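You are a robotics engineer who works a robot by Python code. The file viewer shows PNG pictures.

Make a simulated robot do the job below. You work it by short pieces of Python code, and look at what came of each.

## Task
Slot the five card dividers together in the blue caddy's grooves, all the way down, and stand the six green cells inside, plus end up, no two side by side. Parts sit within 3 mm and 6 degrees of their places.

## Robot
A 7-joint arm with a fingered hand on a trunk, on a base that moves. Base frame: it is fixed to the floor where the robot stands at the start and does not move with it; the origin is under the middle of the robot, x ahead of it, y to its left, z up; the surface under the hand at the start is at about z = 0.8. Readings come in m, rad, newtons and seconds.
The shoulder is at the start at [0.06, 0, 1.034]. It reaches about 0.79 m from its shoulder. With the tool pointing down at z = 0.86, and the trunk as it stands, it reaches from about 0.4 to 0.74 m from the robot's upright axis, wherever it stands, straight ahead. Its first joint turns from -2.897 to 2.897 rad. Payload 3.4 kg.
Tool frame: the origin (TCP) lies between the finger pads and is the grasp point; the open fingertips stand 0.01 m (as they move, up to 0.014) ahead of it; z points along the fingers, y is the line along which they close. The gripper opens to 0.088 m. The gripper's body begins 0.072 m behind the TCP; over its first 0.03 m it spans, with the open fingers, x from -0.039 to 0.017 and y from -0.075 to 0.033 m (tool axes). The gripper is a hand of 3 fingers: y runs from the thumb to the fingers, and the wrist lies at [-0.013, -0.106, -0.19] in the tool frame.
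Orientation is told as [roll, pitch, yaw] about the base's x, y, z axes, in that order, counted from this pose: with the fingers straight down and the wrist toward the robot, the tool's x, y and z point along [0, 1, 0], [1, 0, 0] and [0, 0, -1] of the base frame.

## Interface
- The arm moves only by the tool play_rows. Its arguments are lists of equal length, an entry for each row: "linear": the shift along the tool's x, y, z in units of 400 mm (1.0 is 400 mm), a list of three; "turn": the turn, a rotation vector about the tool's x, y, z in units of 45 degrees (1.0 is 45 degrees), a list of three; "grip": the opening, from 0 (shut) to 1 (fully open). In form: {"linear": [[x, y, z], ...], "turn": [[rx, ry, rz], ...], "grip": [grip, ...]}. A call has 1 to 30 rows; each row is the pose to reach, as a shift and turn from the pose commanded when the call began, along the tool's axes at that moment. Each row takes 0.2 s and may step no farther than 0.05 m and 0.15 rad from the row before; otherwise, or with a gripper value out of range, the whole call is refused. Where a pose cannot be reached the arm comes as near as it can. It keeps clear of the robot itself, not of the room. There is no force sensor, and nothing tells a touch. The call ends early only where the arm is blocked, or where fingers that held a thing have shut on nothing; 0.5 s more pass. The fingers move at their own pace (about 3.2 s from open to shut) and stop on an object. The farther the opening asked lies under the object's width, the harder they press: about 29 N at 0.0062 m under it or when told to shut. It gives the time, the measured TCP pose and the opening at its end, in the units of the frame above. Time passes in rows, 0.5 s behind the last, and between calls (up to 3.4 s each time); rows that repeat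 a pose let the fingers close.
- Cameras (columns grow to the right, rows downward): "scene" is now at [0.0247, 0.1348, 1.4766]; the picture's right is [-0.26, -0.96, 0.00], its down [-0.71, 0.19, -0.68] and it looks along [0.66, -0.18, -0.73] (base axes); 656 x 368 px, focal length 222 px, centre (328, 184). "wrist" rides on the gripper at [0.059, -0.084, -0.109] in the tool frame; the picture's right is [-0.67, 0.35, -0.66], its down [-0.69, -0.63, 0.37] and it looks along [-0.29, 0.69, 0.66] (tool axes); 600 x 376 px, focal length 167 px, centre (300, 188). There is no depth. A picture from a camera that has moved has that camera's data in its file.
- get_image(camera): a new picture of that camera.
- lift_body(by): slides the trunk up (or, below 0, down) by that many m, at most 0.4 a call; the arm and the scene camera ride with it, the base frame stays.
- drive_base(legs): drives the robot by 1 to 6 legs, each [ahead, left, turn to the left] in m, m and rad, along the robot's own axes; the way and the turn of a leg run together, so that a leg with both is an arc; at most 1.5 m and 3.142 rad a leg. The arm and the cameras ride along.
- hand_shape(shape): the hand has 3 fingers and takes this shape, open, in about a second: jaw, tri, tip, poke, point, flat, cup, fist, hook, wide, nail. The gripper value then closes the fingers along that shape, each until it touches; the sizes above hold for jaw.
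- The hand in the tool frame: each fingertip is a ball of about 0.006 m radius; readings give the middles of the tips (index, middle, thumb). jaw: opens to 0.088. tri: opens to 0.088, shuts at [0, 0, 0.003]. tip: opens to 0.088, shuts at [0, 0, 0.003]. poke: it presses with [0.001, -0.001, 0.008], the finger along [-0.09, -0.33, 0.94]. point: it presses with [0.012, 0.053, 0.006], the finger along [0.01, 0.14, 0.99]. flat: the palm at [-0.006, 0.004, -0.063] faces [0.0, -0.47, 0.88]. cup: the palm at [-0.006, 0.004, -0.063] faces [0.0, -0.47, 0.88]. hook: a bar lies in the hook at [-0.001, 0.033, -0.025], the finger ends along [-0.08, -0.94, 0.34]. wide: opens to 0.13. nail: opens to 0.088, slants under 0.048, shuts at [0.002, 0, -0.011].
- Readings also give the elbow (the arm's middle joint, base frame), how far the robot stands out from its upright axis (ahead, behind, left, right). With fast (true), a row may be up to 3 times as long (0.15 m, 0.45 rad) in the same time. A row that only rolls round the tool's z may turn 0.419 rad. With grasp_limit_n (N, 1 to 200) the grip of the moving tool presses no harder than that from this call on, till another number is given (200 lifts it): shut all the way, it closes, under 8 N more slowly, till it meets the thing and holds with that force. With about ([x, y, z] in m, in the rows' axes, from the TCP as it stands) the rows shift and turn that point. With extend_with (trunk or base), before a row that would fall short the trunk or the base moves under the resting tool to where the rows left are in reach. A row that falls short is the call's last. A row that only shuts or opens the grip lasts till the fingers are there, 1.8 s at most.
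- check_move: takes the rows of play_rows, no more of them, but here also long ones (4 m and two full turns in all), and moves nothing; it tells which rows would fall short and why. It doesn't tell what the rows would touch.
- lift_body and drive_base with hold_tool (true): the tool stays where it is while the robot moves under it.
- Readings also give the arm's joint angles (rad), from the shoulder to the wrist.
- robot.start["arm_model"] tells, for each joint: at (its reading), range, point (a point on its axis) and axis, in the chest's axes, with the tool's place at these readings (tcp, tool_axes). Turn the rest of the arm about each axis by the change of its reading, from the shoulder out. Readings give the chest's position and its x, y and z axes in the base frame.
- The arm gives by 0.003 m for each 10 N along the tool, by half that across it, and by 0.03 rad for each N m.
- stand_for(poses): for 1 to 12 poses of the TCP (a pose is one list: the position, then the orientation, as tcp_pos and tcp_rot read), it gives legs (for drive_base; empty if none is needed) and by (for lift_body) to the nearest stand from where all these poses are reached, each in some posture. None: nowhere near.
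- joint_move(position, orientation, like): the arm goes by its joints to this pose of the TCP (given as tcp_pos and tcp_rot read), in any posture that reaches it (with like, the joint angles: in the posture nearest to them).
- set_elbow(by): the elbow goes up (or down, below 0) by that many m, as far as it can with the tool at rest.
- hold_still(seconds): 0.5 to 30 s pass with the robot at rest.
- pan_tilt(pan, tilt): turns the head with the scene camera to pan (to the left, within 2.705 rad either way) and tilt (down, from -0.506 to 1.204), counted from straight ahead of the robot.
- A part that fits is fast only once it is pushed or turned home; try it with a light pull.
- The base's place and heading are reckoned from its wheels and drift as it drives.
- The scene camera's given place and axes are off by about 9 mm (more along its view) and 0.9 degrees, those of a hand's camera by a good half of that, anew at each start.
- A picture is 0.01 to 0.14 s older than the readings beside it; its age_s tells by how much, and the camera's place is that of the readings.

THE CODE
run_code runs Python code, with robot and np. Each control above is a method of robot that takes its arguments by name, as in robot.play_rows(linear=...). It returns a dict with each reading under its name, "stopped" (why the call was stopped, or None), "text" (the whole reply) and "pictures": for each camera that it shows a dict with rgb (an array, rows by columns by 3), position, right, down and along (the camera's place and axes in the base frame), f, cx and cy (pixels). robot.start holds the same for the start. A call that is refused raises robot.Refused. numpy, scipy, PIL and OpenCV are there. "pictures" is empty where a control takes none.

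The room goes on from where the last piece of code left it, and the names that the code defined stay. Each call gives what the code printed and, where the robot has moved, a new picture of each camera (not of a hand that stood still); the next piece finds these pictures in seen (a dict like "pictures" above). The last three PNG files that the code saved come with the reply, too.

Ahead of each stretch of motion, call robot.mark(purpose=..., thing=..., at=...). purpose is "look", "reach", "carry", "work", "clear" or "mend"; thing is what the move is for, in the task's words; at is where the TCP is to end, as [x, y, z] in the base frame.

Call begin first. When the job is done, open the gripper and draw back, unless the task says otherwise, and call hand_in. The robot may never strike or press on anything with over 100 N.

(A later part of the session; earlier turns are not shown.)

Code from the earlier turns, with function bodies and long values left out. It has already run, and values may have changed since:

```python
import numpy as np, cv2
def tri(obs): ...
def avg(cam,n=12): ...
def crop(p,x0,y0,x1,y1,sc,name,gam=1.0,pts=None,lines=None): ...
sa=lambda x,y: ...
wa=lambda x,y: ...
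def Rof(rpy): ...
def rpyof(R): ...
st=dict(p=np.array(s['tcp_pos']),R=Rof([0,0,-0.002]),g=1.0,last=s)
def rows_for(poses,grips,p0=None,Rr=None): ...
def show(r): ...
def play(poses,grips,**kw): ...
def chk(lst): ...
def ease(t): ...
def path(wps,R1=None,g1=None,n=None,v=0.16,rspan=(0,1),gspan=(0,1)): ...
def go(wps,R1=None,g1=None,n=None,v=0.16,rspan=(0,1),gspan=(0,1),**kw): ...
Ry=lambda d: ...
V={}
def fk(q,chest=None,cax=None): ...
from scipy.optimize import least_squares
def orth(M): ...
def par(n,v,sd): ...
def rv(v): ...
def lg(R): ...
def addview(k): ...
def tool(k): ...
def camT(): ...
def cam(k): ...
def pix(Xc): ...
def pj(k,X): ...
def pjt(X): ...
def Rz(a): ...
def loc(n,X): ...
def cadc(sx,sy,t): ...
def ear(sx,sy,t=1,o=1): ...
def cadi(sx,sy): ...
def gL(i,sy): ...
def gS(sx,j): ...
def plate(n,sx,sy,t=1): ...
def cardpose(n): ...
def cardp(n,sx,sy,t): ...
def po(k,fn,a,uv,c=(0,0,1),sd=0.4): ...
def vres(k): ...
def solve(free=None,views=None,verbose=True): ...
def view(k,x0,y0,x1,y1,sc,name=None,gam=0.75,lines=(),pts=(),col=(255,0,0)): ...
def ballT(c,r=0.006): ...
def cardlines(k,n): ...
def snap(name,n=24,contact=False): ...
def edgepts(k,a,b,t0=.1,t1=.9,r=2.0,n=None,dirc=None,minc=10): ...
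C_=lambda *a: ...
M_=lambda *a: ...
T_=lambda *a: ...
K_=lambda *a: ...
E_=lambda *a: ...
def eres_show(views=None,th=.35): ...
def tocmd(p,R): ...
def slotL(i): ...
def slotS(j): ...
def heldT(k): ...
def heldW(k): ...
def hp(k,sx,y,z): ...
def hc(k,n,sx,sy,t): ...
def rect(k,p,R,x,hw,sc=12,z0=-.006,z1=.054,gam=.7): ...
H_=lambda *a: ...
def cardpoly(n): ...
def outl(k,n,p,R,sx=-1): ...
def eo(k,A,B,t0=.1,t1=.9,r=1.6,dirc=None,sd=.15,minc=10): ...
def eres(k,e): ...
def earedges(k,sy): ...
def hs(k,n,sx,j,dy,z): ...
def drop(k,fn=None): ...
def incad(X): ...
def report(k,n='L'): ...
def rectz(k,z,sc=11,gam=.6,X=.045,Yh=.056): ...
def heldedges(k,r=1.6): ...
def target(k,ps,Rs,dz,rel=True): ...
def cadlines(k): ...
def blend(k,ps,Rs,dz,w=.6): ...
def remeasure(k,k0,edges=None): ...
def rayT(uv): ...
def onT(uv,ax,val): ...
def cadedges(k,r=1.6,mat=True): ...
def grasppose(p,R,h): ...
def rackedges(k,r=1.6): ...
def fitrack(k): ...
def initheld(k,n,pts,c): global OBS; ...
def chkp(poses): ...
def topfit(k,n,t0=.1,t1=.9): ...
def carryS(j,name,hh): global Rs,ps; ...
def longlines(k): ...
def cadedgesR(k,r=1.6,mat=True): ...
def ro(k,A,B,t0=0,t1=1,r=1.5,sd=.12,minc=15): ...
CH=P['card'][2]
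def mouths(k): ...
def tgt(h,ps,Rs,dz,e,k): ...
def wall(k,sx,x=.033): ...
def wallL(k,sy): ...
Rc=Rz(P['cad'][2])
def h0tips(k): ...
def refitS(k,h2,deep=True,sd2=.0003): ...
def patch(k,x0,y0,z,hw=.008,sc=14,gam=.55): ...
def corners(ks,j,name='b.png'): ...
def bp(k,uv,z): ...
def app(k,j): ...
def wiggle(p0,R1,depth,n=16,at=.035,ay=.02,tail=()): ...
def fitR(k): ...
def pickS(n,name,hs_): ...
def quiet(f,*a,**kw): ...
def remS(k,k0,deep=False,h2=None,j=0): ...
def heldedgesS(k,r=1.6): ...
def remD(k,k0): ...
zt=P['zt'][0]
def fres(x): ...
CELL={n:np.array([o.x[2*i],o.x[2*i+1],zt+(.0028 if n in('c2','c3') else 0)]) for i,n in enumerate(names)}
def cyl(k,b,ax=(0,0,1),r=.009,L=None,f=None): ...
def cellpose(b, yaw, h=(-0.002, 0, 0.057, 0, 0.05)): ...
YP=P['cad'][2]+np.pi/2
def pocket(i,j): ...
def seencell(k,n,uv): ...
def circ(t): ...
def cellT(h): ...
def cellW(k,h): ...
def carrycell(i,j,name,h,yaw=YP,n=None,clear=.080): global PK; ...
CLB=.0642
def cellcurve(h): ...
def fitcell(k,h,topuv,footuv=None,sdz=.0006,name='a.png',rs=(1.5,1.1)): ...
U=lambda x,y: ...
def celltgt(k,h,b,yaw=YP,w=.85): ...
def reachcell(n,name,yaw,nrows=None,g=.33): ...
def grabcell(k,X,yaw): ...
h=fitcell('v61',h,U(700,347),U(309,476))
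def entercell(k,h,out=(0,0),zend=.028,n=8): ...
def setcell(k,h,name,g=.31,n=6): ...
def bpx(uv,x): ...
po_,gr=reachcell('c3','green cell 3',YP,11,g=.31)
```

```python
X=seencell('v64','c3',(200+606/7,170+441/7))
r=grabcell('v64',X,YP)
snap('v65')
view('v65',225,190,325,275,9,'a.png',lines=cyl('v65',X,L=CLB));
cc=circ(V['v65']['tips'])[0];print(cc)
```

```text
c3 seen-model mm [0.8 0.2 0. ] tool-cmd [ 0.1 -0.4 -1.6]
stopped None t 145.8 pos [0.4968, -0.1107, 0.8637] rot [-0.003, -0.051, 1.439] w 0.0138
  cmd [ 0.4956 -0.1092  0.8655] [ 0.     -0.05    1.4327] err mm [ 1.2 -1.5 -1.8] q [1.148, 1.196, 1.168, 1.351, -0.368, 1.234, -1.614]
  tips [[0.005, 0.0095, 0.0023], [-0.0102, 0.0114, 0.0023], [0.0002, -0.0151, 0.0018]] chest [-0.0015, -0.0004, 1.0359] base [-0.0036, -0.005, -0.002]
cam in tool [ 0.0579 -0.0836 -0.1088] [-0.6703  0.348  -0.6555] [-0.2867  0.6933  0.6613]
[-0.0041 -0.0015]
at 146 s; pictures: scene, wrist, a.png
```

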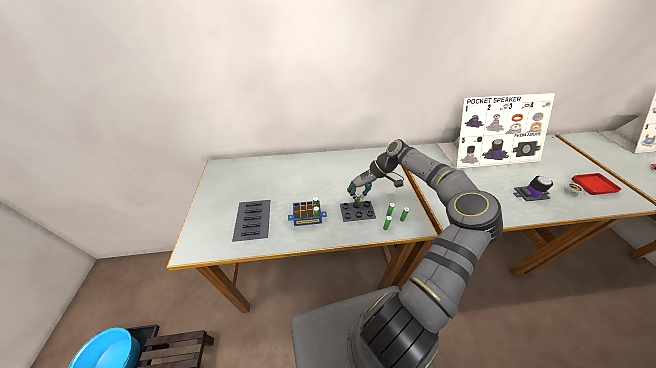

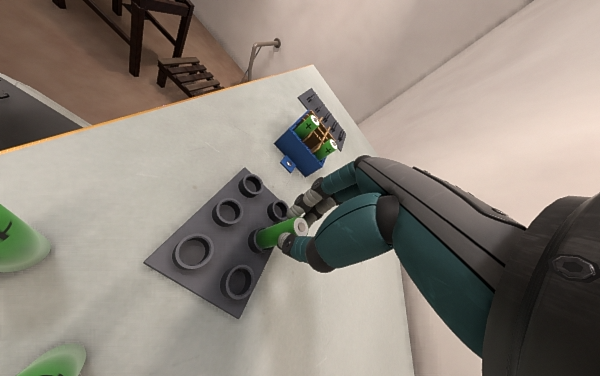

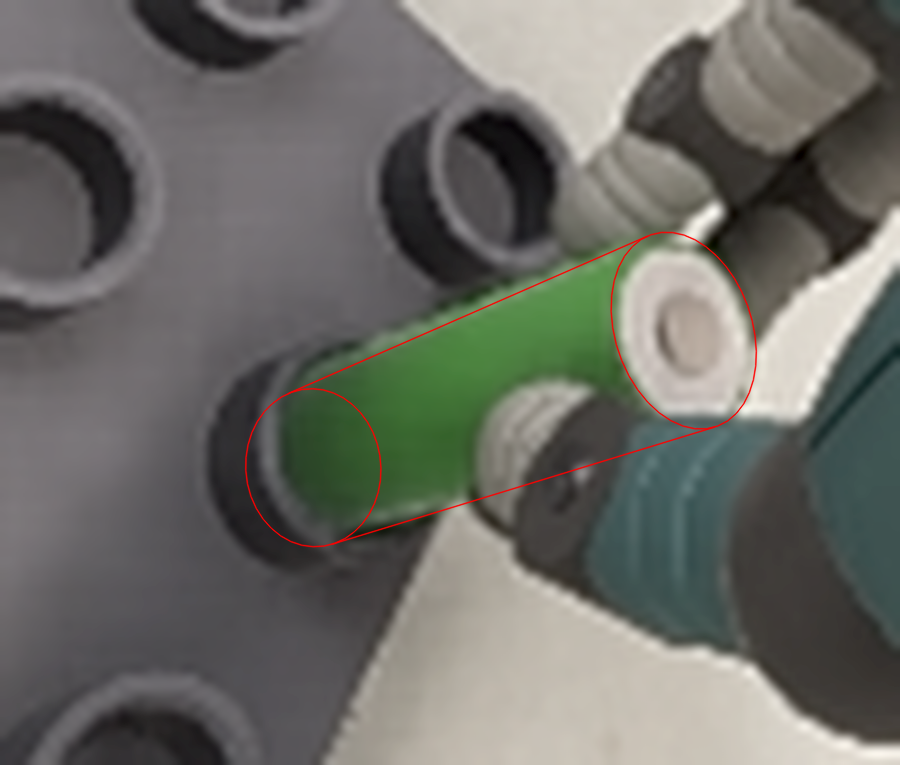

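```python
rr=robot.get_image(camera='wrist');print(rr['text'][:900])
print(st['last']['text'][:1200])
snap('v66');print(V['v65']['tips'],V['v66']['tips'],circ(V['v66']['tips']),circ(V['v60']['tips']))
view('v66',225,190,325,275,9,'a.png');
```

```text
taken
time_s: 145.8
tcp_pos: [0.4968, -0.1107, 0.8637]
tcp_rot: [-0.003, -0.051, 1.439]
width: 0.0138
shape: jaw
fingertips: [[0.005, 0.0095, 0.0023], [-0.0102, 0.0114, 0.0023], [0.0002, -0.0151, 0.0018]]
joint angles: [1.148, 1.196, 1.168, 1.351, -0.368, 1.234, -1.614]
elbow: [0.1895, -0.2114, 1.1165]
joints allow a turn about the tool's z of: [1.571, -1.571]
trunk travel left (down, up): [-0.507, 0.083]
robot x, y, heading: [-0.0036, -0.005, -0.002]
stands out: [0.541, 0.245, 0.239, 0.297]
chest position: [-0.0015, -0.0004, 1.0359]
chest axes: [[1.0, 0.0, 0.0], [0.0, 1.0, 0.0], [0.0, 0.0, 1.0]]
head pan, tilt: [-0.267, 0.822]
cam in tool [ 0.0579 -0.0836 -0.1088] [-0.6703  0.348  -0.6555] [-0.2867  0.6933  0.6613]
[[ 0.005   0.0095  0.0023]
 [-0.0102  0.0114  0.0023]
 [ 0.0002 -0.0151  0.0018]] [[ 0.005   0.0095  0.0023]
 [-0.0102  0.0114  0.0023]
 [ 0.0002 -0.0151  0.0018]] (array([-0.0041, -0.0015]), np.float64(0.014267159503556483), array([ 50.4064, 115.3436, -72.4883])) (array([-0.0043, -0.0003]), np.float64(0.013156191521132952), array([ 43.4654, 108.8533, -72.5343]))
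at 146 s; pictures: a.png
```

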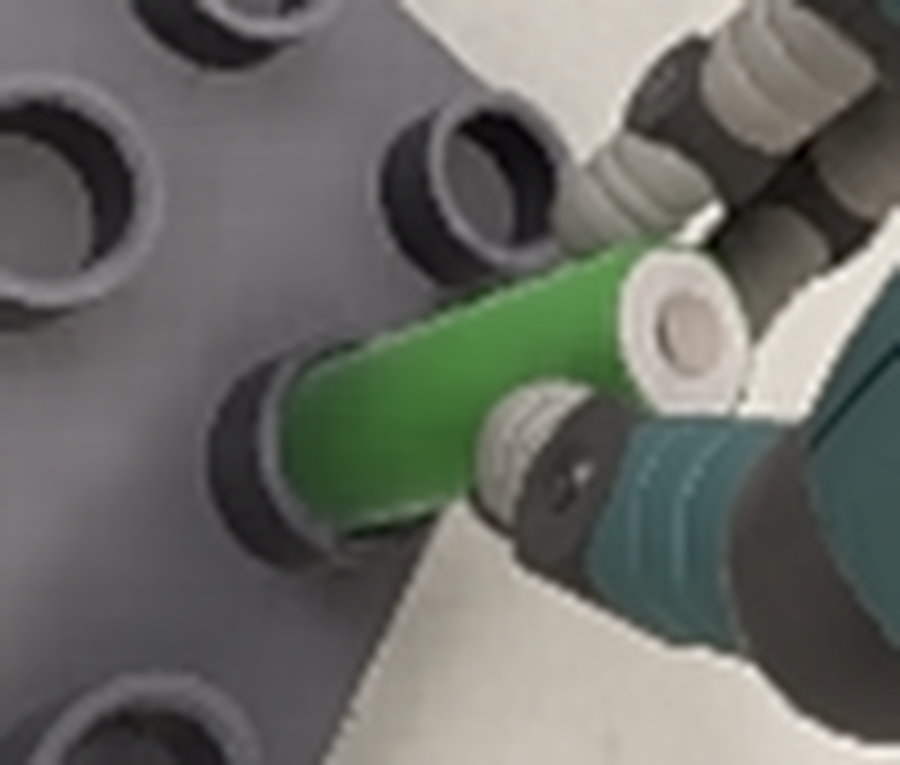

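```python
def carrycell(i,j,name,h,yaw=YP,n=None,clear=.080,**kw):
    global PK
    PK=pocket(i,j);T,_=cellpose(PK+[0,0,.002],yaw,h);H,RH=cellpose(PK+[0,0,CH+.007],yaw,h)
    robot.mark(purpose='carry',thing=name,at=T.tolist())
    p0=st['p'].copy();d=H-p0;d[2]=0;L=np.linalg.norm(d);d/=L;zc=zt+clear+h[2]+.004
    wp=[p0+[0,0,.03],np.r_[(p0+d*.012)[:2],zc-.004],np.r_[(p0+d*L/2)[:2],zc+.008],np.r_[(H-d*.016)[:2],zc+.003],np.r_[(H-d*.001)[:2],zc-.005],H]
    return go(wp,RH,n=n or int(np.ceil((L+.11)/.02)),rspan=(.25,.9),**kw)
h=np.array([-.0035,-.0005,.0568,.01,.05]);Y3=YP+.08
r=carrycell(0,-.5,'green cell 3',h,Y3,grasp_limit_n=12)
snap('v67');fitR('v67')
view('v67',225,190,325,275,9,'a.png',lines=cyl('v67',*cellW('v67',h),L=CLB));
```

```text
stopped None t 149.2 pos [0.4975, 0.0706, 0.922] rot [-0.004, -0.047, 1.512] w 0.0128
  cmd [0.4975 0.0703 0.9223] [-0.01   -0.05    1.5129] err mm [-0.   0.3 -0.3] q [0.935, 0.997, 1.269, 1.587, -0.286, 1.023, -1.314]
  tips [[0.005, 0.0095, 0.0023], [-0.0096, 0.0105, 0.0034], [-0.0006, -0.0143, 0.0017]] chest [-0.0014, -0.0003, 1.0358] base [-0.0036, -0.005, -0.002]
cam in tool [ 0.0592 -0.0843 -0.1101] [-0.6692  0.3455 -0.6578] [-0.2878  0.6957  0.6582]
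tool-cmd [0.4 0.7 0.2] in caddy [ -3.5 -11.1 121.1]
at 149 s; pictures: scene, wrist, a.png
```

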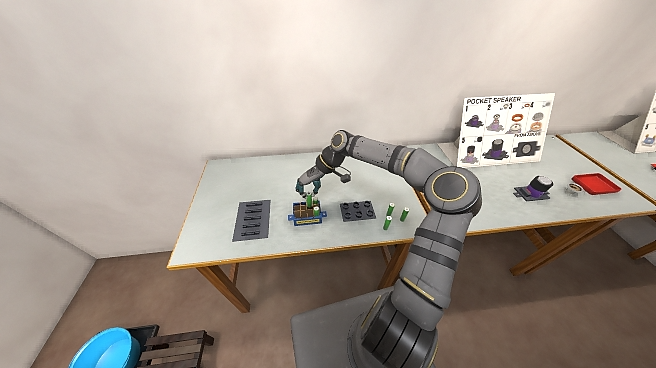

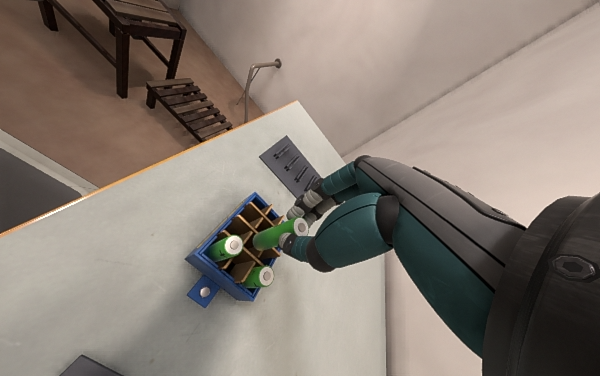

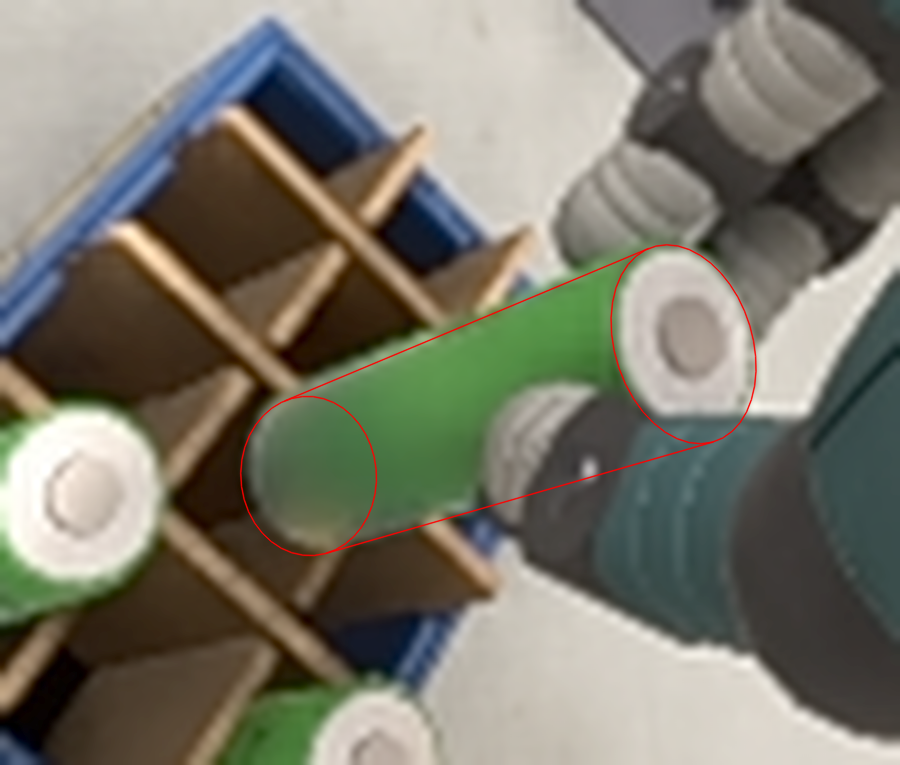

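```python
h=fitcell('v67',h,U(694,336),U(313,470))
def lattice(k):
    L=[]
    for j in(-1,0,1):L.append(pj(k,[pocket(-1.4,j)+[0,0,CH],pocket(1.4,j)+[0,0,CH]]))
    for i in(-.5,.5):L.append(pj(k,[pocket(i,-1.9)+[0,0,CH],pocket(i,1.9)+[0,0,CH]]))
    return L
view('v67',195,185,295,295,9,'b.png',lines=lattice('v67')+cyl('v67',pocket(-1,-1.5),L=CLB)[1:2]+cyl('v67',pocket(1,-1.5),L=CLB)[1:2]);
```

```text
h [-0.0026 -0.001   0.0555  0.0036  0.0322] circ [-0.0031 -0.0012] res [(15, 0.28), (8, -0.44), (13, 0.0)]
foot-pocket mm [-0.7  0.5 58. ] top [ -0.8  -0.5 123. ]
at 149 s; pictures: a.png, b.png
```

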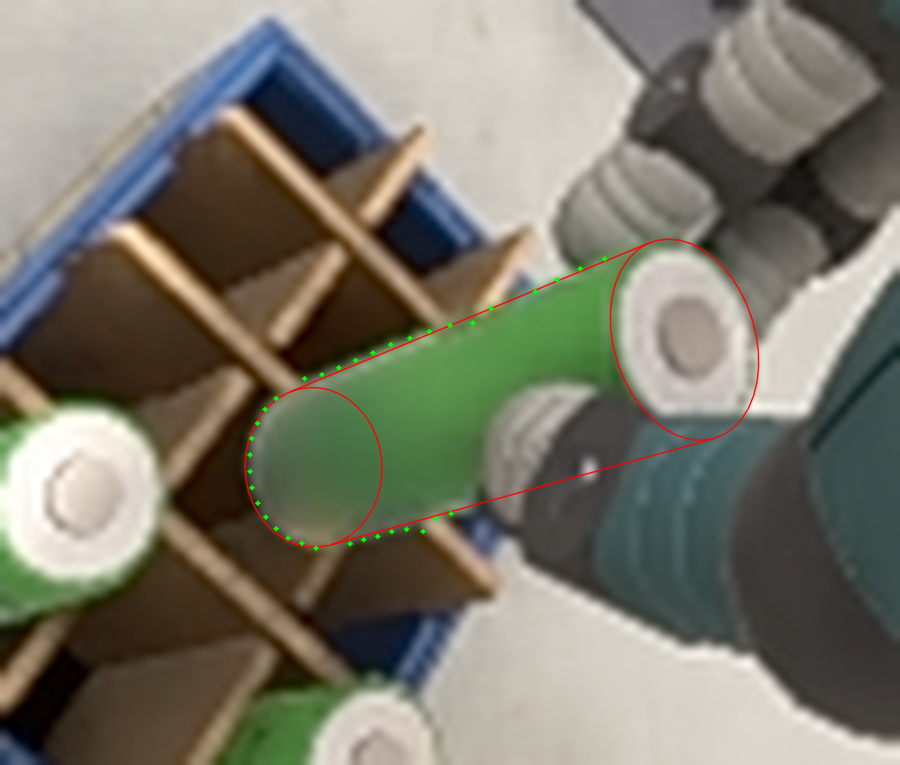

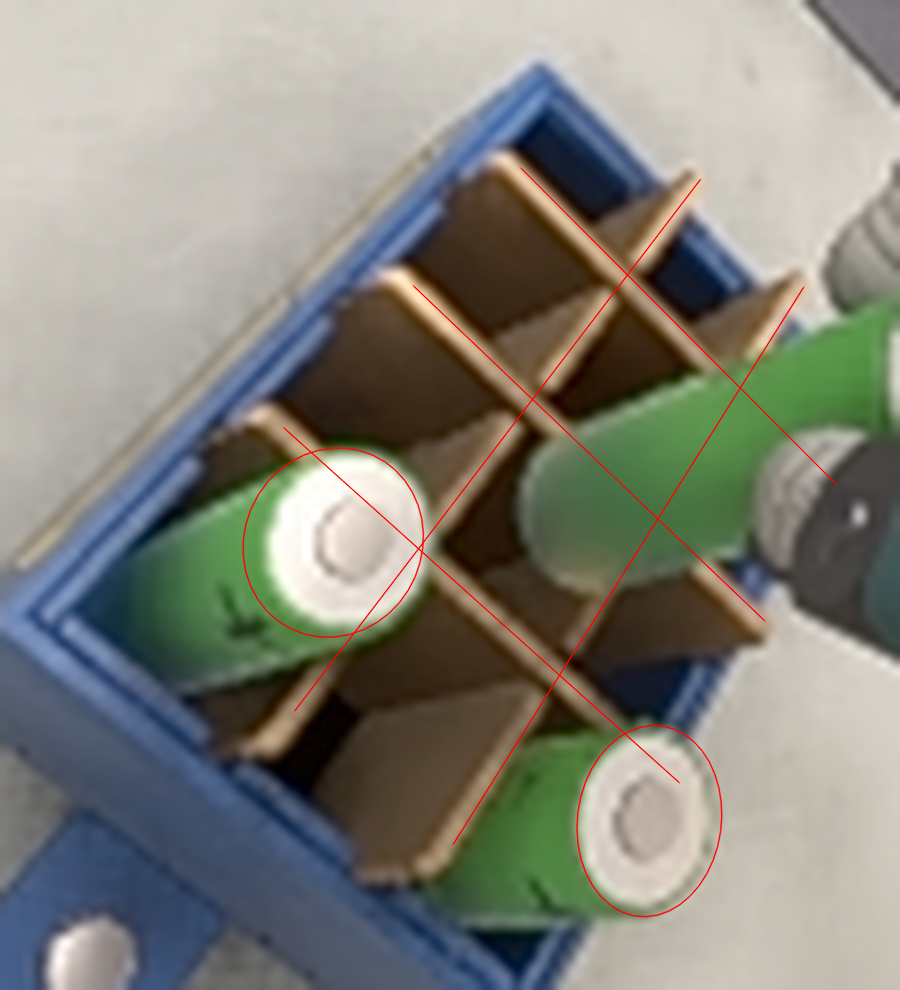

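```python
from scipy.ndimage import map_coordinates
def ridge(k,a,b,nrm,z=CH):
    im=V[k]['rgb'].astype(float);g=im[...,0]
    off=np.arange(-3,3.01,.1)*1e-3;prof=[]
    for t in np.linspace(0,1,12):
        X=(a*(1-t)+b*t)+[0,0,z]+off[:,None]*(Rc@nrm);uv=pj(k,X)
        prof.append(map_coordinates(g,[uv[:,1]-.5,uv[:,0]-.5],order=3))
    p=np.mean(prof,0);m=np.argmax(p);l=p[:m+1].min();rr_=p[m:].min()
    il=np.where(p[:m+1]<(l+p[m])/2)[0];ir=np.where(p[m:]<(rr_+p[m])/2)[0]
    if not len(il) or not len(ir):return None
    return round(float(off[il[-1]]+off[m+ir[0]])*500,2),round(float(off[m+ir[0]]-off[il[-1]])*1000,1),int(p[m]-max(l,rr_))
def ridges(k,z=CH):
    for j in(-1,0,1):print('S',j,[ridge(k,pocket(i-.3,j),pocket(i+.3,j),[0,1,0],z) for i in(-1,0,1)])
    for i in(-.5,.5):print('L',i,[ridge(k,pocket(i,j-.3),pocket(i,j+.3),[1,0,0],z) for j in(-1.5,-.5,.5,1.5)])
for k in('v67','v55','v58'):print(k);ridges(k)
print(slotS(0)[0],slotL(1)[0],pocket(0,0))
```

```text
v67
S -1 [(0.15, 2.7, 26), (-0.15, 2.5, 104), (0.05, 3.1, 27)]
S 0 [(-0.55, 2.7, 167), (-0.25, 2.5, 14), (-0.65, 2.7, 86)]
S 1 [(-0.75, 2.7, 148), (-0.75, 2.7, 100), (0.55, 3.5, 1)]
L -0.5 [(0.15, 2.9, 8), (0.1, 2.6, 72), (0.05, 2.7, 98), (0.05, 2.7, 127)]
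L 0.5 [(-0.65, 2.3, 59), (-0.65, 2.5, 15), None, (-0.75, 2.5, 95)]
v55
S -1 [(-0.35, 2.7, 180), (-0.35, 2.7, 185), (0.5, 2.8, 9)]
S 0 [(-0.5, 2.8, 188), (-0.45, 2.9, 191), (-0.45, 2.9, 142)]
S 1 [(-0.65, 2.9, 163), (-0.6, 3.0, 154), (-0.55, 3.1, 144)]
L -0.5 [(-0.1, 2.6, 177), (-0.15, 2.7, 175), (-0.2, 2.8, 189), (-0.1, 2.6, 109)]
L 0.5 [(-0.5, 2.4, 70), (-0.45, 2.5, 107), (-0.55, 2.7, 159), (-0.4, 2.8, 138)]
v58
S -1 [(-0.5, 2.6, 170), (-0.5, 2.6, 134), (-0.25, 2.9, 39)]
S 0 [(-0.6, 2.8, 175), (-0.7, 2.8, 148), (0.8, 2.4, 21)]
S 1 [(-0.85, 2.9, 129), (-0.85, 2.9, 115), (-0.3, 3.2, 2)]
L -0.5 [(-0.2, 2.6, 168), (-0.25, 2.5, 149), (-0.3, 2.6, 163), (-0.4, 2.4, 63)]
L 0.5 [(-0.7, 2.2, 34), (-0.8, 2.4, 36), (-0.65, 2.5, 134), (-0.55, 2.7, 44)]
[0.5028 0.0815 0.806 ] [0.5141 0.0799 0.806 ] [0.5028 0.0815 0.806 ]
at 149 s; pictures: none, as the robot has not moved
```

```python
def entercell(k,h,out=(0,0),zend=.028,n=8,yaw=YP):
    T,RT=celltgt(k,h,PK+Rc@[-.0002,-.0003,0],yaw,w=.7);o=Rc@np.array([out[0],out[1],0.])
    st['T']=T
    wp=[T+[0,0,CH+.002]+o*.0007,T+[0,0,CH-.003]+o*.0007]
    if zend<.036: wp+=[T+[0,0,.037]-o*.0004,T+[0,0,zend]-o*.0004]
    else: wp[-1]=T+[0,0,zend]+o*.0007
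    return go(wp,RT,n=n,rspan=(0,.35 if zend<.036 else .5))
r=entercell('v67',h,(0,0),CH-.007,6,Y3)
snap('v68');fitR('v68')
view('v68',225,190,325,275,9,'a.png',lines=cyl('v68',*cellW('v68',h),L=CLB));
```

```text
stopped None t 150.9 pos [0.4978, 0.0692, 0.9054] rot [-0.003, -0.035, 1.509] w 0.0128
  cmd [0.4981 0.0703 0.9061] [-0.0037 -0.0322  1.5127] err mm [-0.3 -1.1 -0.7] q [0.927, 1.028, 1.255, 1.599, -0.328, 1.0, -1.306]
  tips [[0.005, 0.0095, 0.0023], [-0.0096, 0.0105, 0.0034], [-0.0006, -0.0143, 0.0017]] chest [-0.0014, -0.0003, 1.0358] base [-0.0036, -0.005, -0.002]
cam in tool [ 0.0583 -0.083  -0.1086] [-0.67    0.3501 -0.6547] [-0.2847  0.6935  0.6619]
tool-cmd [-0.6 -0.1 -0.5] in caddy [ -3.7 -11.9 104.4]
('v68', 'cadc', (-1, -1, 0), (1, -1, 0), 0.7) [ 0.77 -0.12]
('v68', 'ear', (1, -1, 1), (1, -1, 1, 0), 0.1) [0.06 0.42]
at 151 s; pictures: scene, wrist, a.png
```

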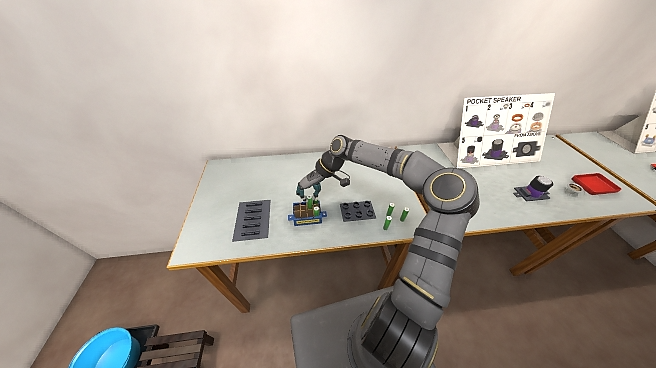

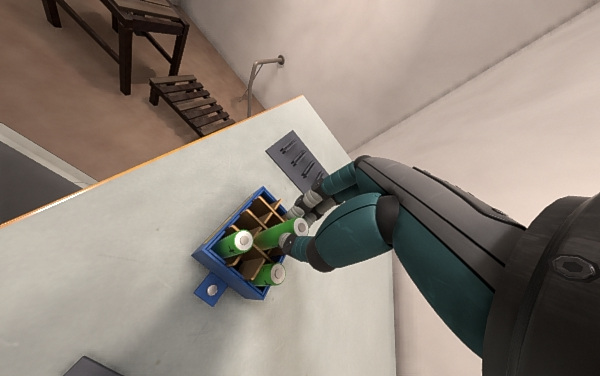

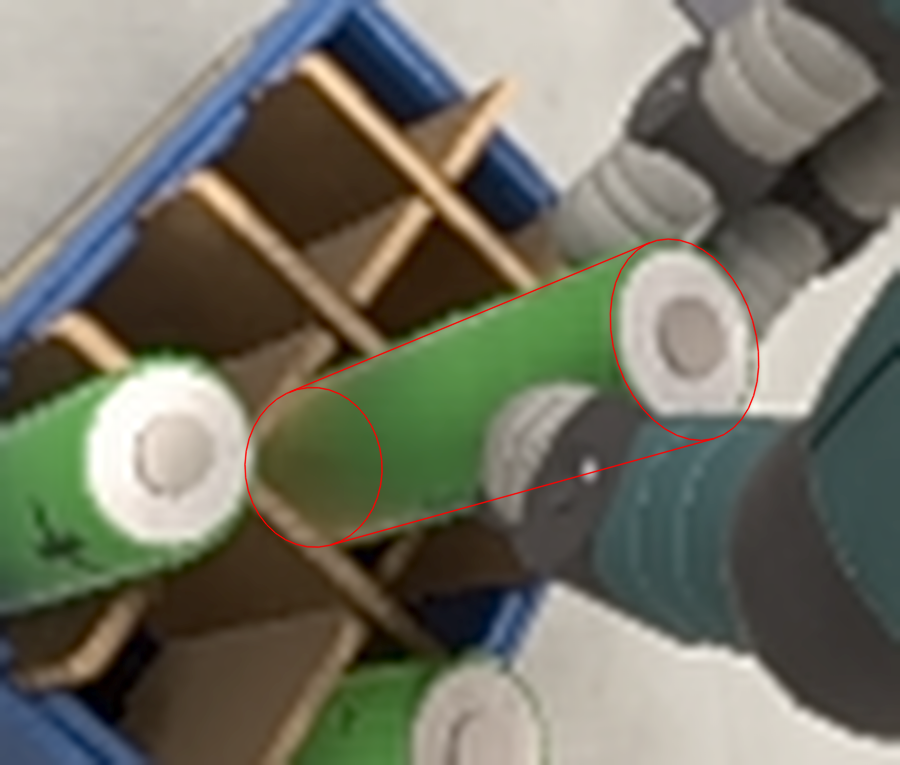

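```python
def setcell(k,h,name,g=.31,n=6,gap=.0015):
    b,ax=cellW(k,h);d=PK+Rc@[-.0002,-.0003,gap]-b;print('foot-pocket',np.round((incad(b)-incad(PK))*1000,1));d[:2]*=.7
    r=go([st['p']+d],n=n)
    if r['tcp_pos'][2]-st['p'][2]<0.0017 and not r['stopped']:
        robot.mark(purpose='clear',thing=name,at=st['p'].tolist())
        r=play([(st['p'],st['R'])],[g])
    return r
r=setcell('v68',h,'green cell 3',.29,7)
snap('v69');fitR('v69')
view('v69',205,190,325,285,8,'a.png',lines=cyl('v69',PK,L=CLB));
```

```text
foot-pocket [-1.1 -1.1 41.2]
stopped None t 152.6 pos [0.4992, 0.0722, 0.8651] rot [-0.002, -0.035, 1.511] w 0.0128
  cmd [0.4988 0.0708 0.8665] [-0.0037 -0.0322  1.5127] err mm [ 0.4  1.4 -1.4] q [0.894, 1.093, 1.189, 1.607, -0.363, 0.929, -1.337]
  tips [[0.005, 0.0095, 0.0023], [-0.0096, 0.0105, 0.0034], [-0.0006, -0.0143, 0.0017]] chest [-0.0014, -0.0003, 1.0358] base [-0.0036, -0.005, -0.002]
stopped None t 153.8 pos [0.4992, 0.0721, 0.8651] rot [-0.001, -0.033, 1.511] w 0.0247
  cmd [0.4988 0.0708 0.8665] [-0.0037 -0.0322  1.5127] err mm [ 0.4  1.3 -1.4] q [0.894, 1.093, 1.189, 1.609, -0.363, 0.929, -1.337]
  tips [[0.0043, 0.0189, 0.0041], [-0.0089, 0.0182, 0.0027], [0.0004, -0.0192, 0.0024]] chest [-0.0014, -0.0003, 1.0358] base [-0.0036, -0.005, -0.002]
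cam in tool [ 0.0589 -0.0858 -0.11  ] [-0.669   0.3487 -0.6563] [-0.2847  0.6955  0.6597]
tool-cmd [ 0.4  1.7 -1.2] in caddy [-2.4 -9.4 64. ]
at 154 s; pictures: scene, wrist, a.png
```

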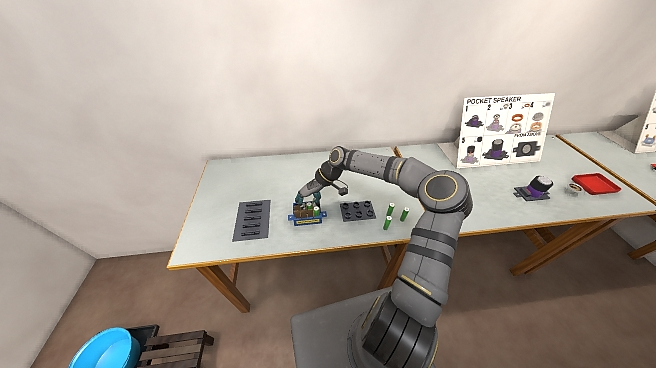

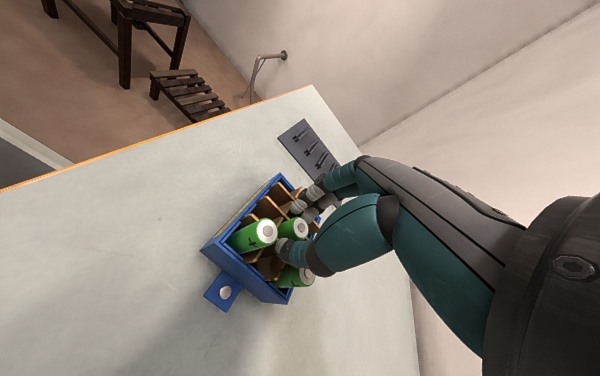

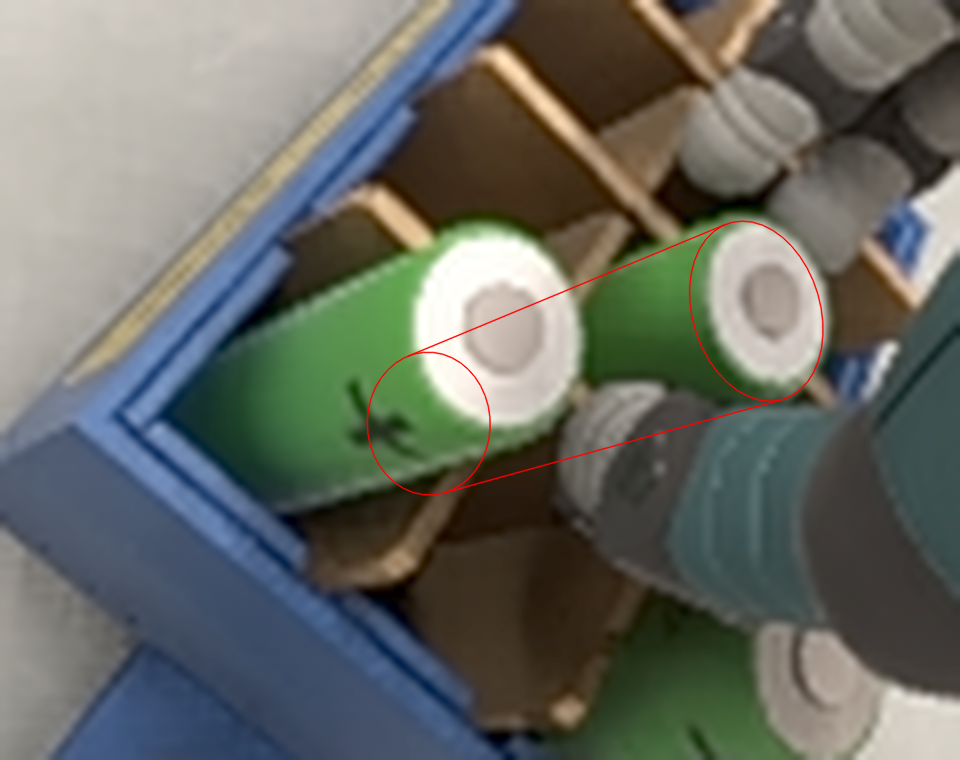

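```python
po_,gr=reachcell('c5','green cell 4',YP,14,g=.33)
chkp(po_)
r=play(po_,gr)
snap('v70')
view('v70',200,170,340,290,7,'a.png',lines=cyl('v70',CELL['c5'],L=CLB));
```

```text
every row is in reach
fingertips at the last pose, as now bent (base frame): [[0.374, -0.157, 0.88], [0.388, -0.16, 0.881], [0.374, -0.196, 0.88]]
stopped None t 157.2 pos [0.3756, -0.1775, 0.8822] rot [-0.002, -0.05, 1.433] w 0.0288
  cmd [ 0.3754 -0.1771  0.8843] [ 0.     -0.05    1.4327] err mm [ 0.2 -0.4 -2.1] q [1.635, 1.07, 1.269, 1.702, -0.354, 1.295, -1.756]
  tips [[0.0053, 0.0217, 0.0041], [-0.0086, 0.0202, 0.0029], [0.0001, -0.0208, 0.0019]] chest [-0.0017, -0.0005, 1.0358] base [-0.0036, -0.005, -0.002]
cam in tool [ 0.0574 -0.0841 -0.1115] [-0.6693  0.3492 -0.6558] [-0.2837  0.6956  0.66  ]
at 157 s; pictures: scene, wrist, a.png
```

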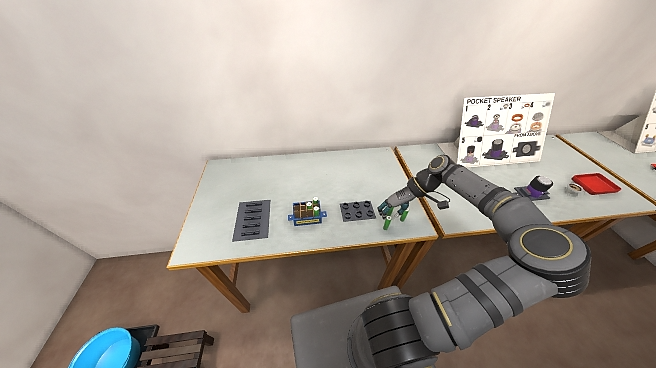

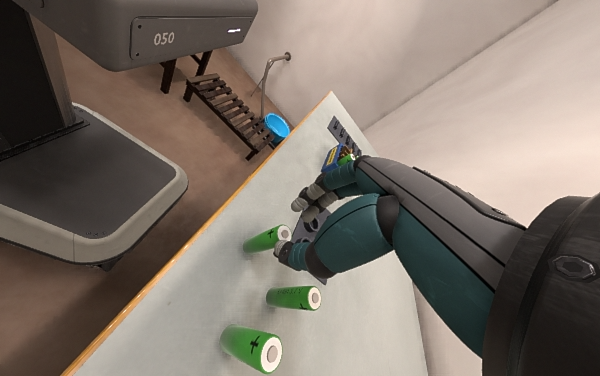

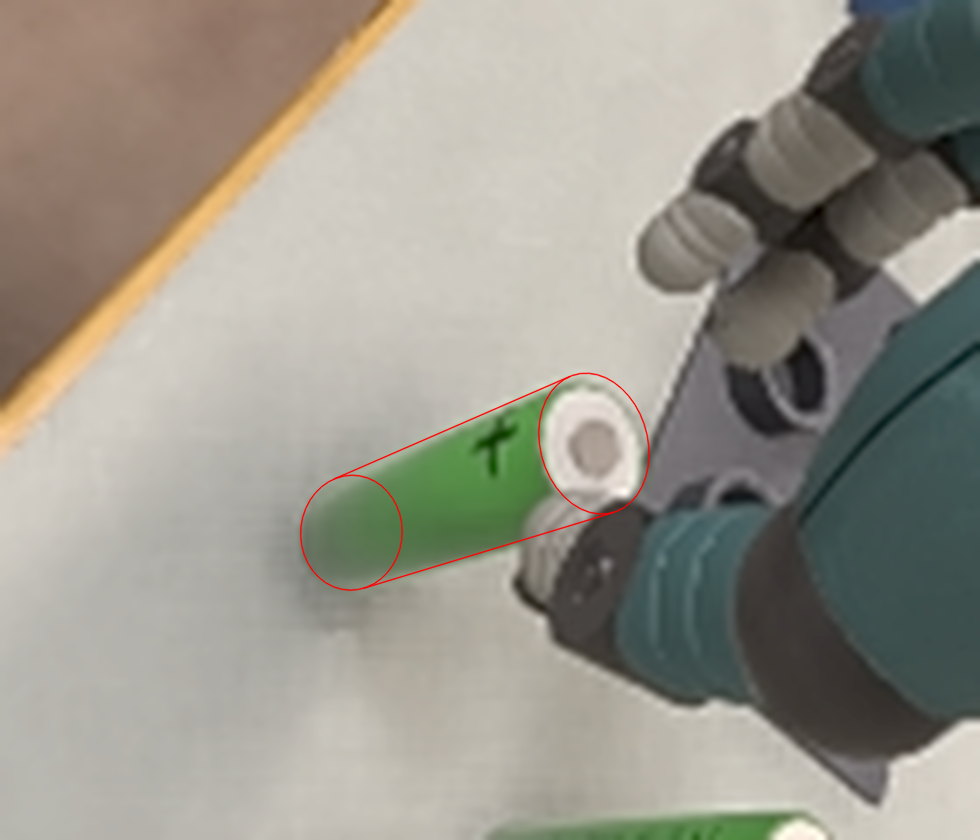

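```python
X=seencell('v70','c5',(200+598/7,170+447/7))
r=grabcell('v70',X,YP)
snap('v71')
view('v71',225,190,325,275,9,'a.png',lines=cyl('v71',X,L=CLB));
print(circ(V['v71']['tips']))
```

```text
c5 seen-model mm [ 0.3 -0.6  0. ] tool-cmd [ 0.2 -0.3 -0.9]
stopped None t 159.8 pos [0.3758, -0.1778, 0.8615] rot [-0.002, -0.05, 1.433] w 0.0114
  cmd [ 0.3758 -0.1772  0.8622] [ 0.     -0.05    1.4327] err mm [-0.  -0.6 -0.7] q [1.616, 1.103, 1.227, 1.7, -0.38, 1.258, -1.775]
  tips [[0.0052, 0.0086, 0.0033], [-0.0092, 0.0124, 0.0033], [-0.0002, -0.0132, 0.0022]] chest [-0.0016, -0.0005, 1.0358] base [-0.0036, -0.005, -0.002]
cam in tool [ 0.0583 -0.0844 -0.1099] [-0.6698  0.3512 -0.6542] [-0.2815  0.6953  0.6613]
(array([-0.0049, -0.0005]), np.float64(0.013569542136982367), array([ 41.935 , 108.4995, -69.76  ]))
at 160 s; pictures: scene, wrist, a.png
```

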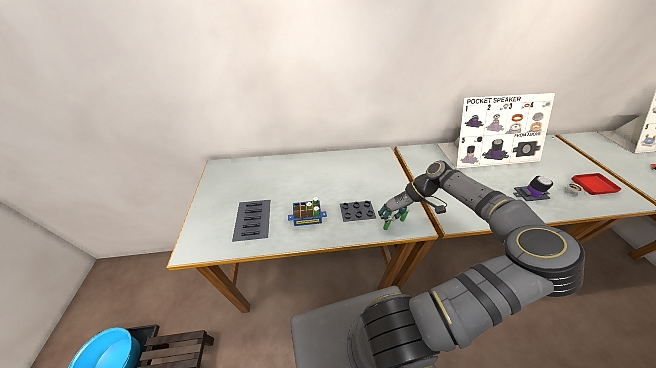

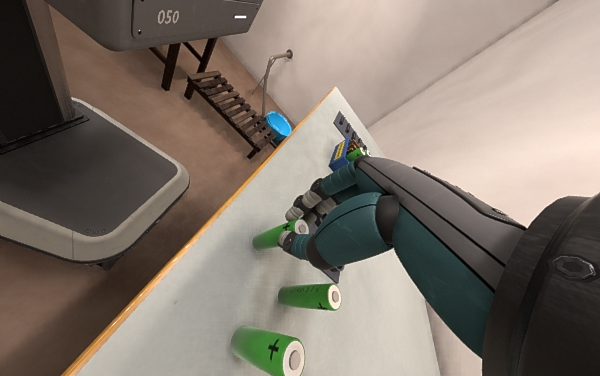

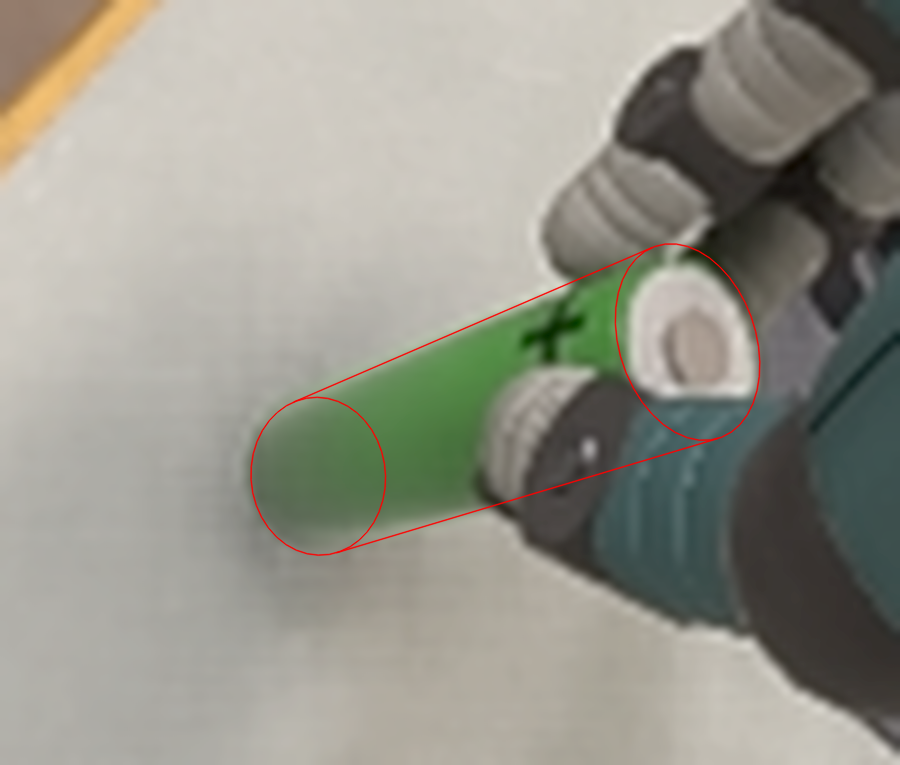

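```python
h=np.array([-.0044,-.0004,.0570,.015,.05]);Y4=YP+.08
r=carrycell(1,.5,'green cell 4',h,Y4,n=18,clear=.082)
snap('v72');fitR('v72')
view('v72',225,190,325,275,9,'a.png',lines=cyl('v72',*cellW('v72',h),L=CLB));
```

```text
stopped None t 163.8 pos [0.5219, 0.089, 0.9226] rot [-0.012, -0.05, 1.511] w 0.0107
  cmd [0.5222 0.0896 0.9224] [-0.015 -0.05   1.513] err mm [-0.3 -0.6  0.2] q [0.813, 1.035, 1.237, 1.463, -0.309, 1.042, -1.288]
  tips [[0.0052, 0.0086, 0.0033], [-0.0092, 0.0124, 0.0033], [0.0004, -0.0135, 0.0015]] chest [-0.0014, -0.0002, 1.0353] base [-0.0036, -0.005, -0.002]
cam in tool [ 0.058  -0.0843 -0.1093] [-0.67    0.3507 -0.6543] [-0.2835  0.6937  0.6621]
tool-cmd [-0.3  0.4 -0.3] in caddy [ 17.8  11.1 120.8]
('v72', 'cadc', (-1, -1, 0), (1, -1, 0), 0.7) [-0.04  0.46]
at 164 s; pictures: scene, wrist, a.png
```

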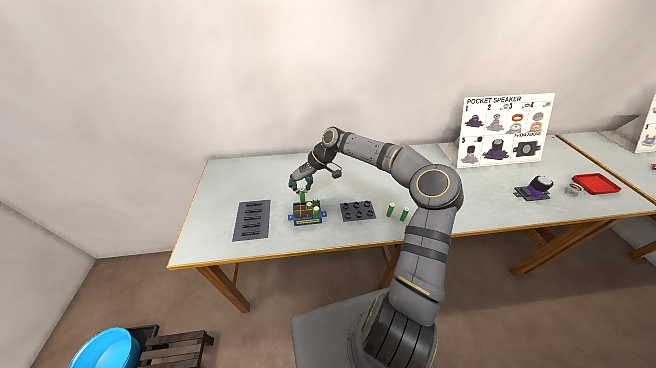

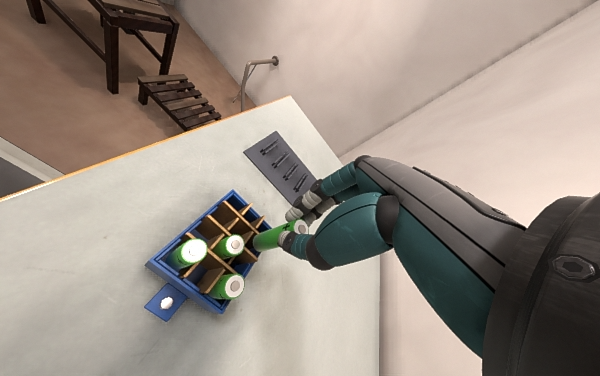

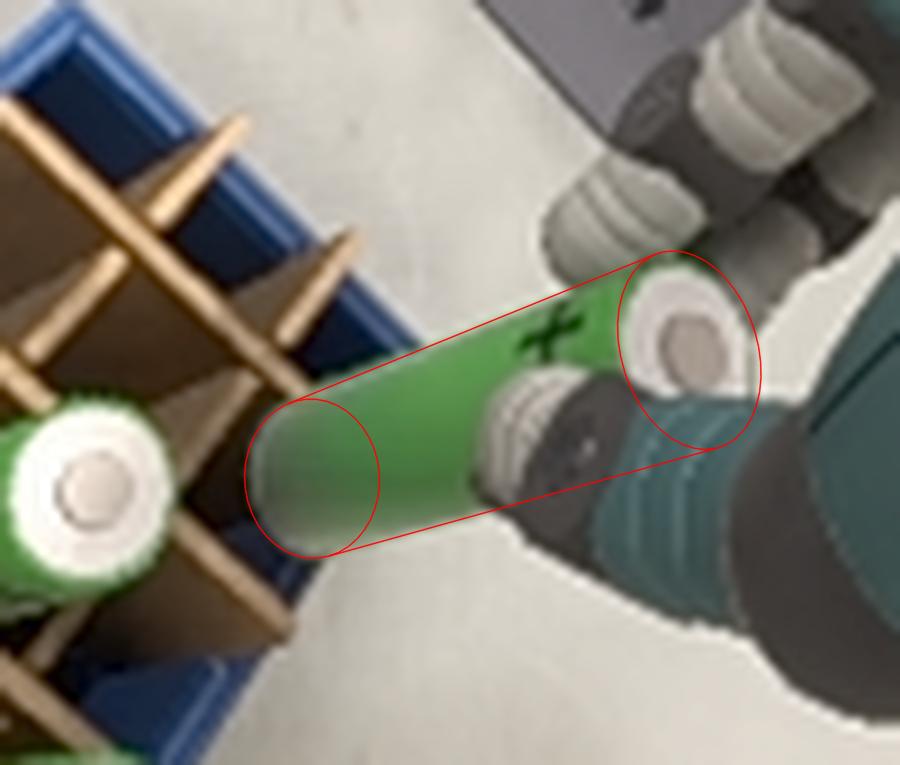

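```python
h=fitcell('v72',h,U(694,348),U(315,478))
b,ax=cellW('v72',h)
if np.linalg.norm((b-PK)[:2])<.002:
    r=entercell('v72',h,(1,0),.030,8,Y4)
    snap('v73');fitR('v73')
    view('v73',225,190,325,275,9,'b.png',lines=cyl('v73',*cellW('v73',h),L=CLB));
```

```text
h [-0.0044 -0.0008  0.0571  0.0165  0.0361] circ [-0.005  -0.0008] res [(16, -0.0), (8, -0.04), (13, -0.01)]
foot-pocket mm [-0.9  0.2 56.1] top [ -0.5  -0.7 121.1]
stopped None t 165.7 pos [0.5198, 0.0897, 0.8953] rot [-0.018, -0.038, 1.513] w 0.0107
  cmd [0.522  0.0899 0.8966] [-0.0165 -0.0361  1.5129] err mm [-2.2 -0.2 -1.3] q [0.805, 1.063, 1.201, 1.496, -0.332, 0.983, -1.306]
  tips [[0.0052, 0.0086, 0.0033], [-0.0092, 0.0124, 0.0033], [0.0004, -0.0135, 0.0015]] chest [-0.0014, -0.0002, 1.0353] base [-0.0036, -0.005, -0.002]
cam in tool [ 0.0573 -0.0838 -0.1111] [-0.6698  0.3481 -0.6559] [-0.2854  0.6948  0.6602]
tool-cmd [-1.   0.8 -0.7] in caddy [16.8 11.7 94.6]
('v73', 'cadc', (1, -1, 1), (1, 1, 1), 0.04) [-0.18  0.89]
at 166 s; pictures: scene, wrist, a.png, b.png
```

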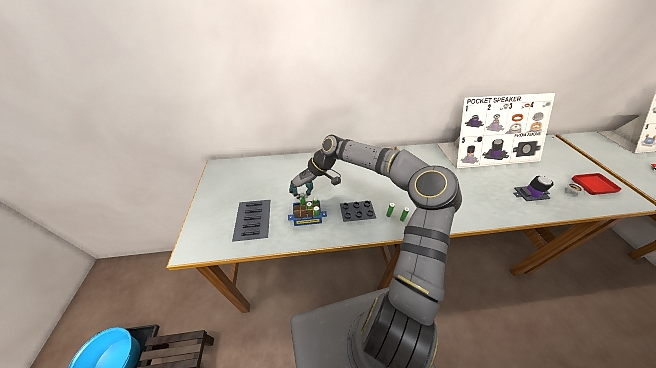

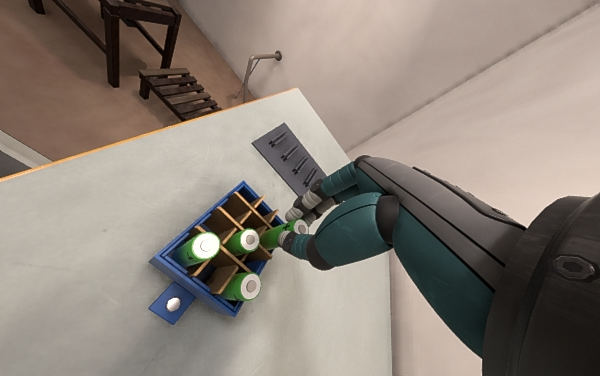

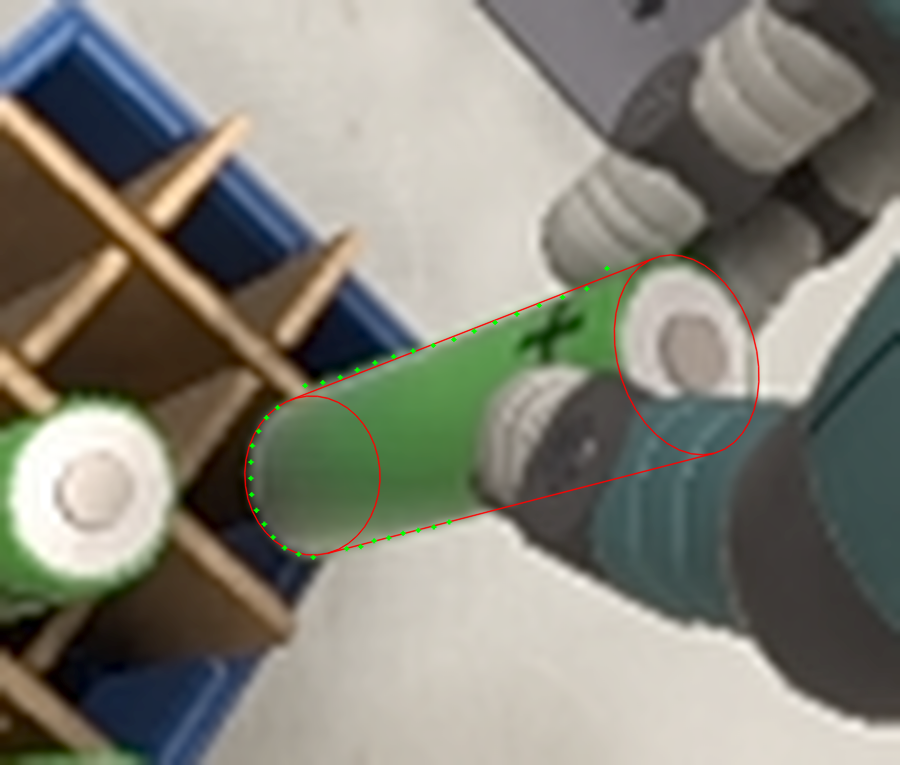

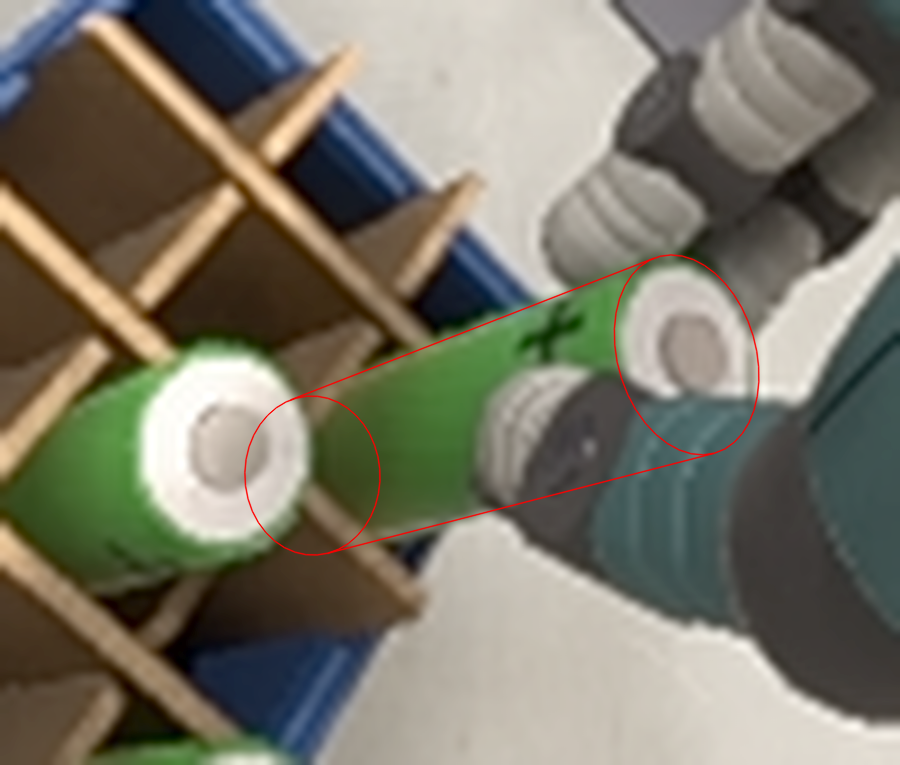

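```python
r=setcell('v73',h,'green cell 4',.28,6)
snap('v74');fitR('v74')
view('v74',205,190,325,285,8,'a.png',lines=cyl('v74',PK,L=CLB));
```

```text
foot-pocket [-1.5  0.1 29.9]
stopped None t 167.4 pos [0.5217, 0.0902, 0.8687] rot [-0.018, -0.038, 1.513] w 0.0107
  cmd [0.5228 0.0895 0.8682] [-0.0165 -0.0361  1.5129] err mm [-1.1  0.7  0.5] q [0.789, 1.11, 1.161, 1.501, -0.353, 0.935, -1.332]
  tips [[0.0052, 0.0086, 0.0033], [-0.0092, 0.0124, 0.0033], [0.0004, -0.0135, 0.0015]] chest [-0.0014, -0.0002, 1.0353] base [-0.0036, -0.005, -0.002]
stopped None t 168.6 pos [0.5213, 0.0904, 0.8685] rot [-0.018, -0.038, 1.513] w 0.023
  cmd [0.5228 0.0895 0.8682] [-0.0165 -0.0361  1.5129] err mm [-1.5  0.9  0.3] q [0.789, 1.11, 1.161, 1.503, -0.353, 0.934, -1.33]
  tips [[0.0049, 0.0183, 0.0027], [-0.009, 0.0181, 0.004], [0.0002, -0.0196, 0.0027]] chest [-0.0014, -0.0003, 1.0353] base [-0.0036, -0.005, -0.002]
cam in tool [ 0.058  -0.0845 -0.1087] [-0.6704  0.3478 -0.6554] [-0.2856  0.6943  0.6605]
tool-cmd [-0.9  1.7 -0.5] in caddy [17.6 12.3 66.4]
('v74', 'cadc', (1, -1, 1), (1, 1, 1), 0.04) [ 0.19 -0.55]
('v74', 'cadc', (1, -1, 0), (1, -1, 1), 0.15) [0.4 0.1]
at 169 s; pictures: scene, wrist, a.png
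```

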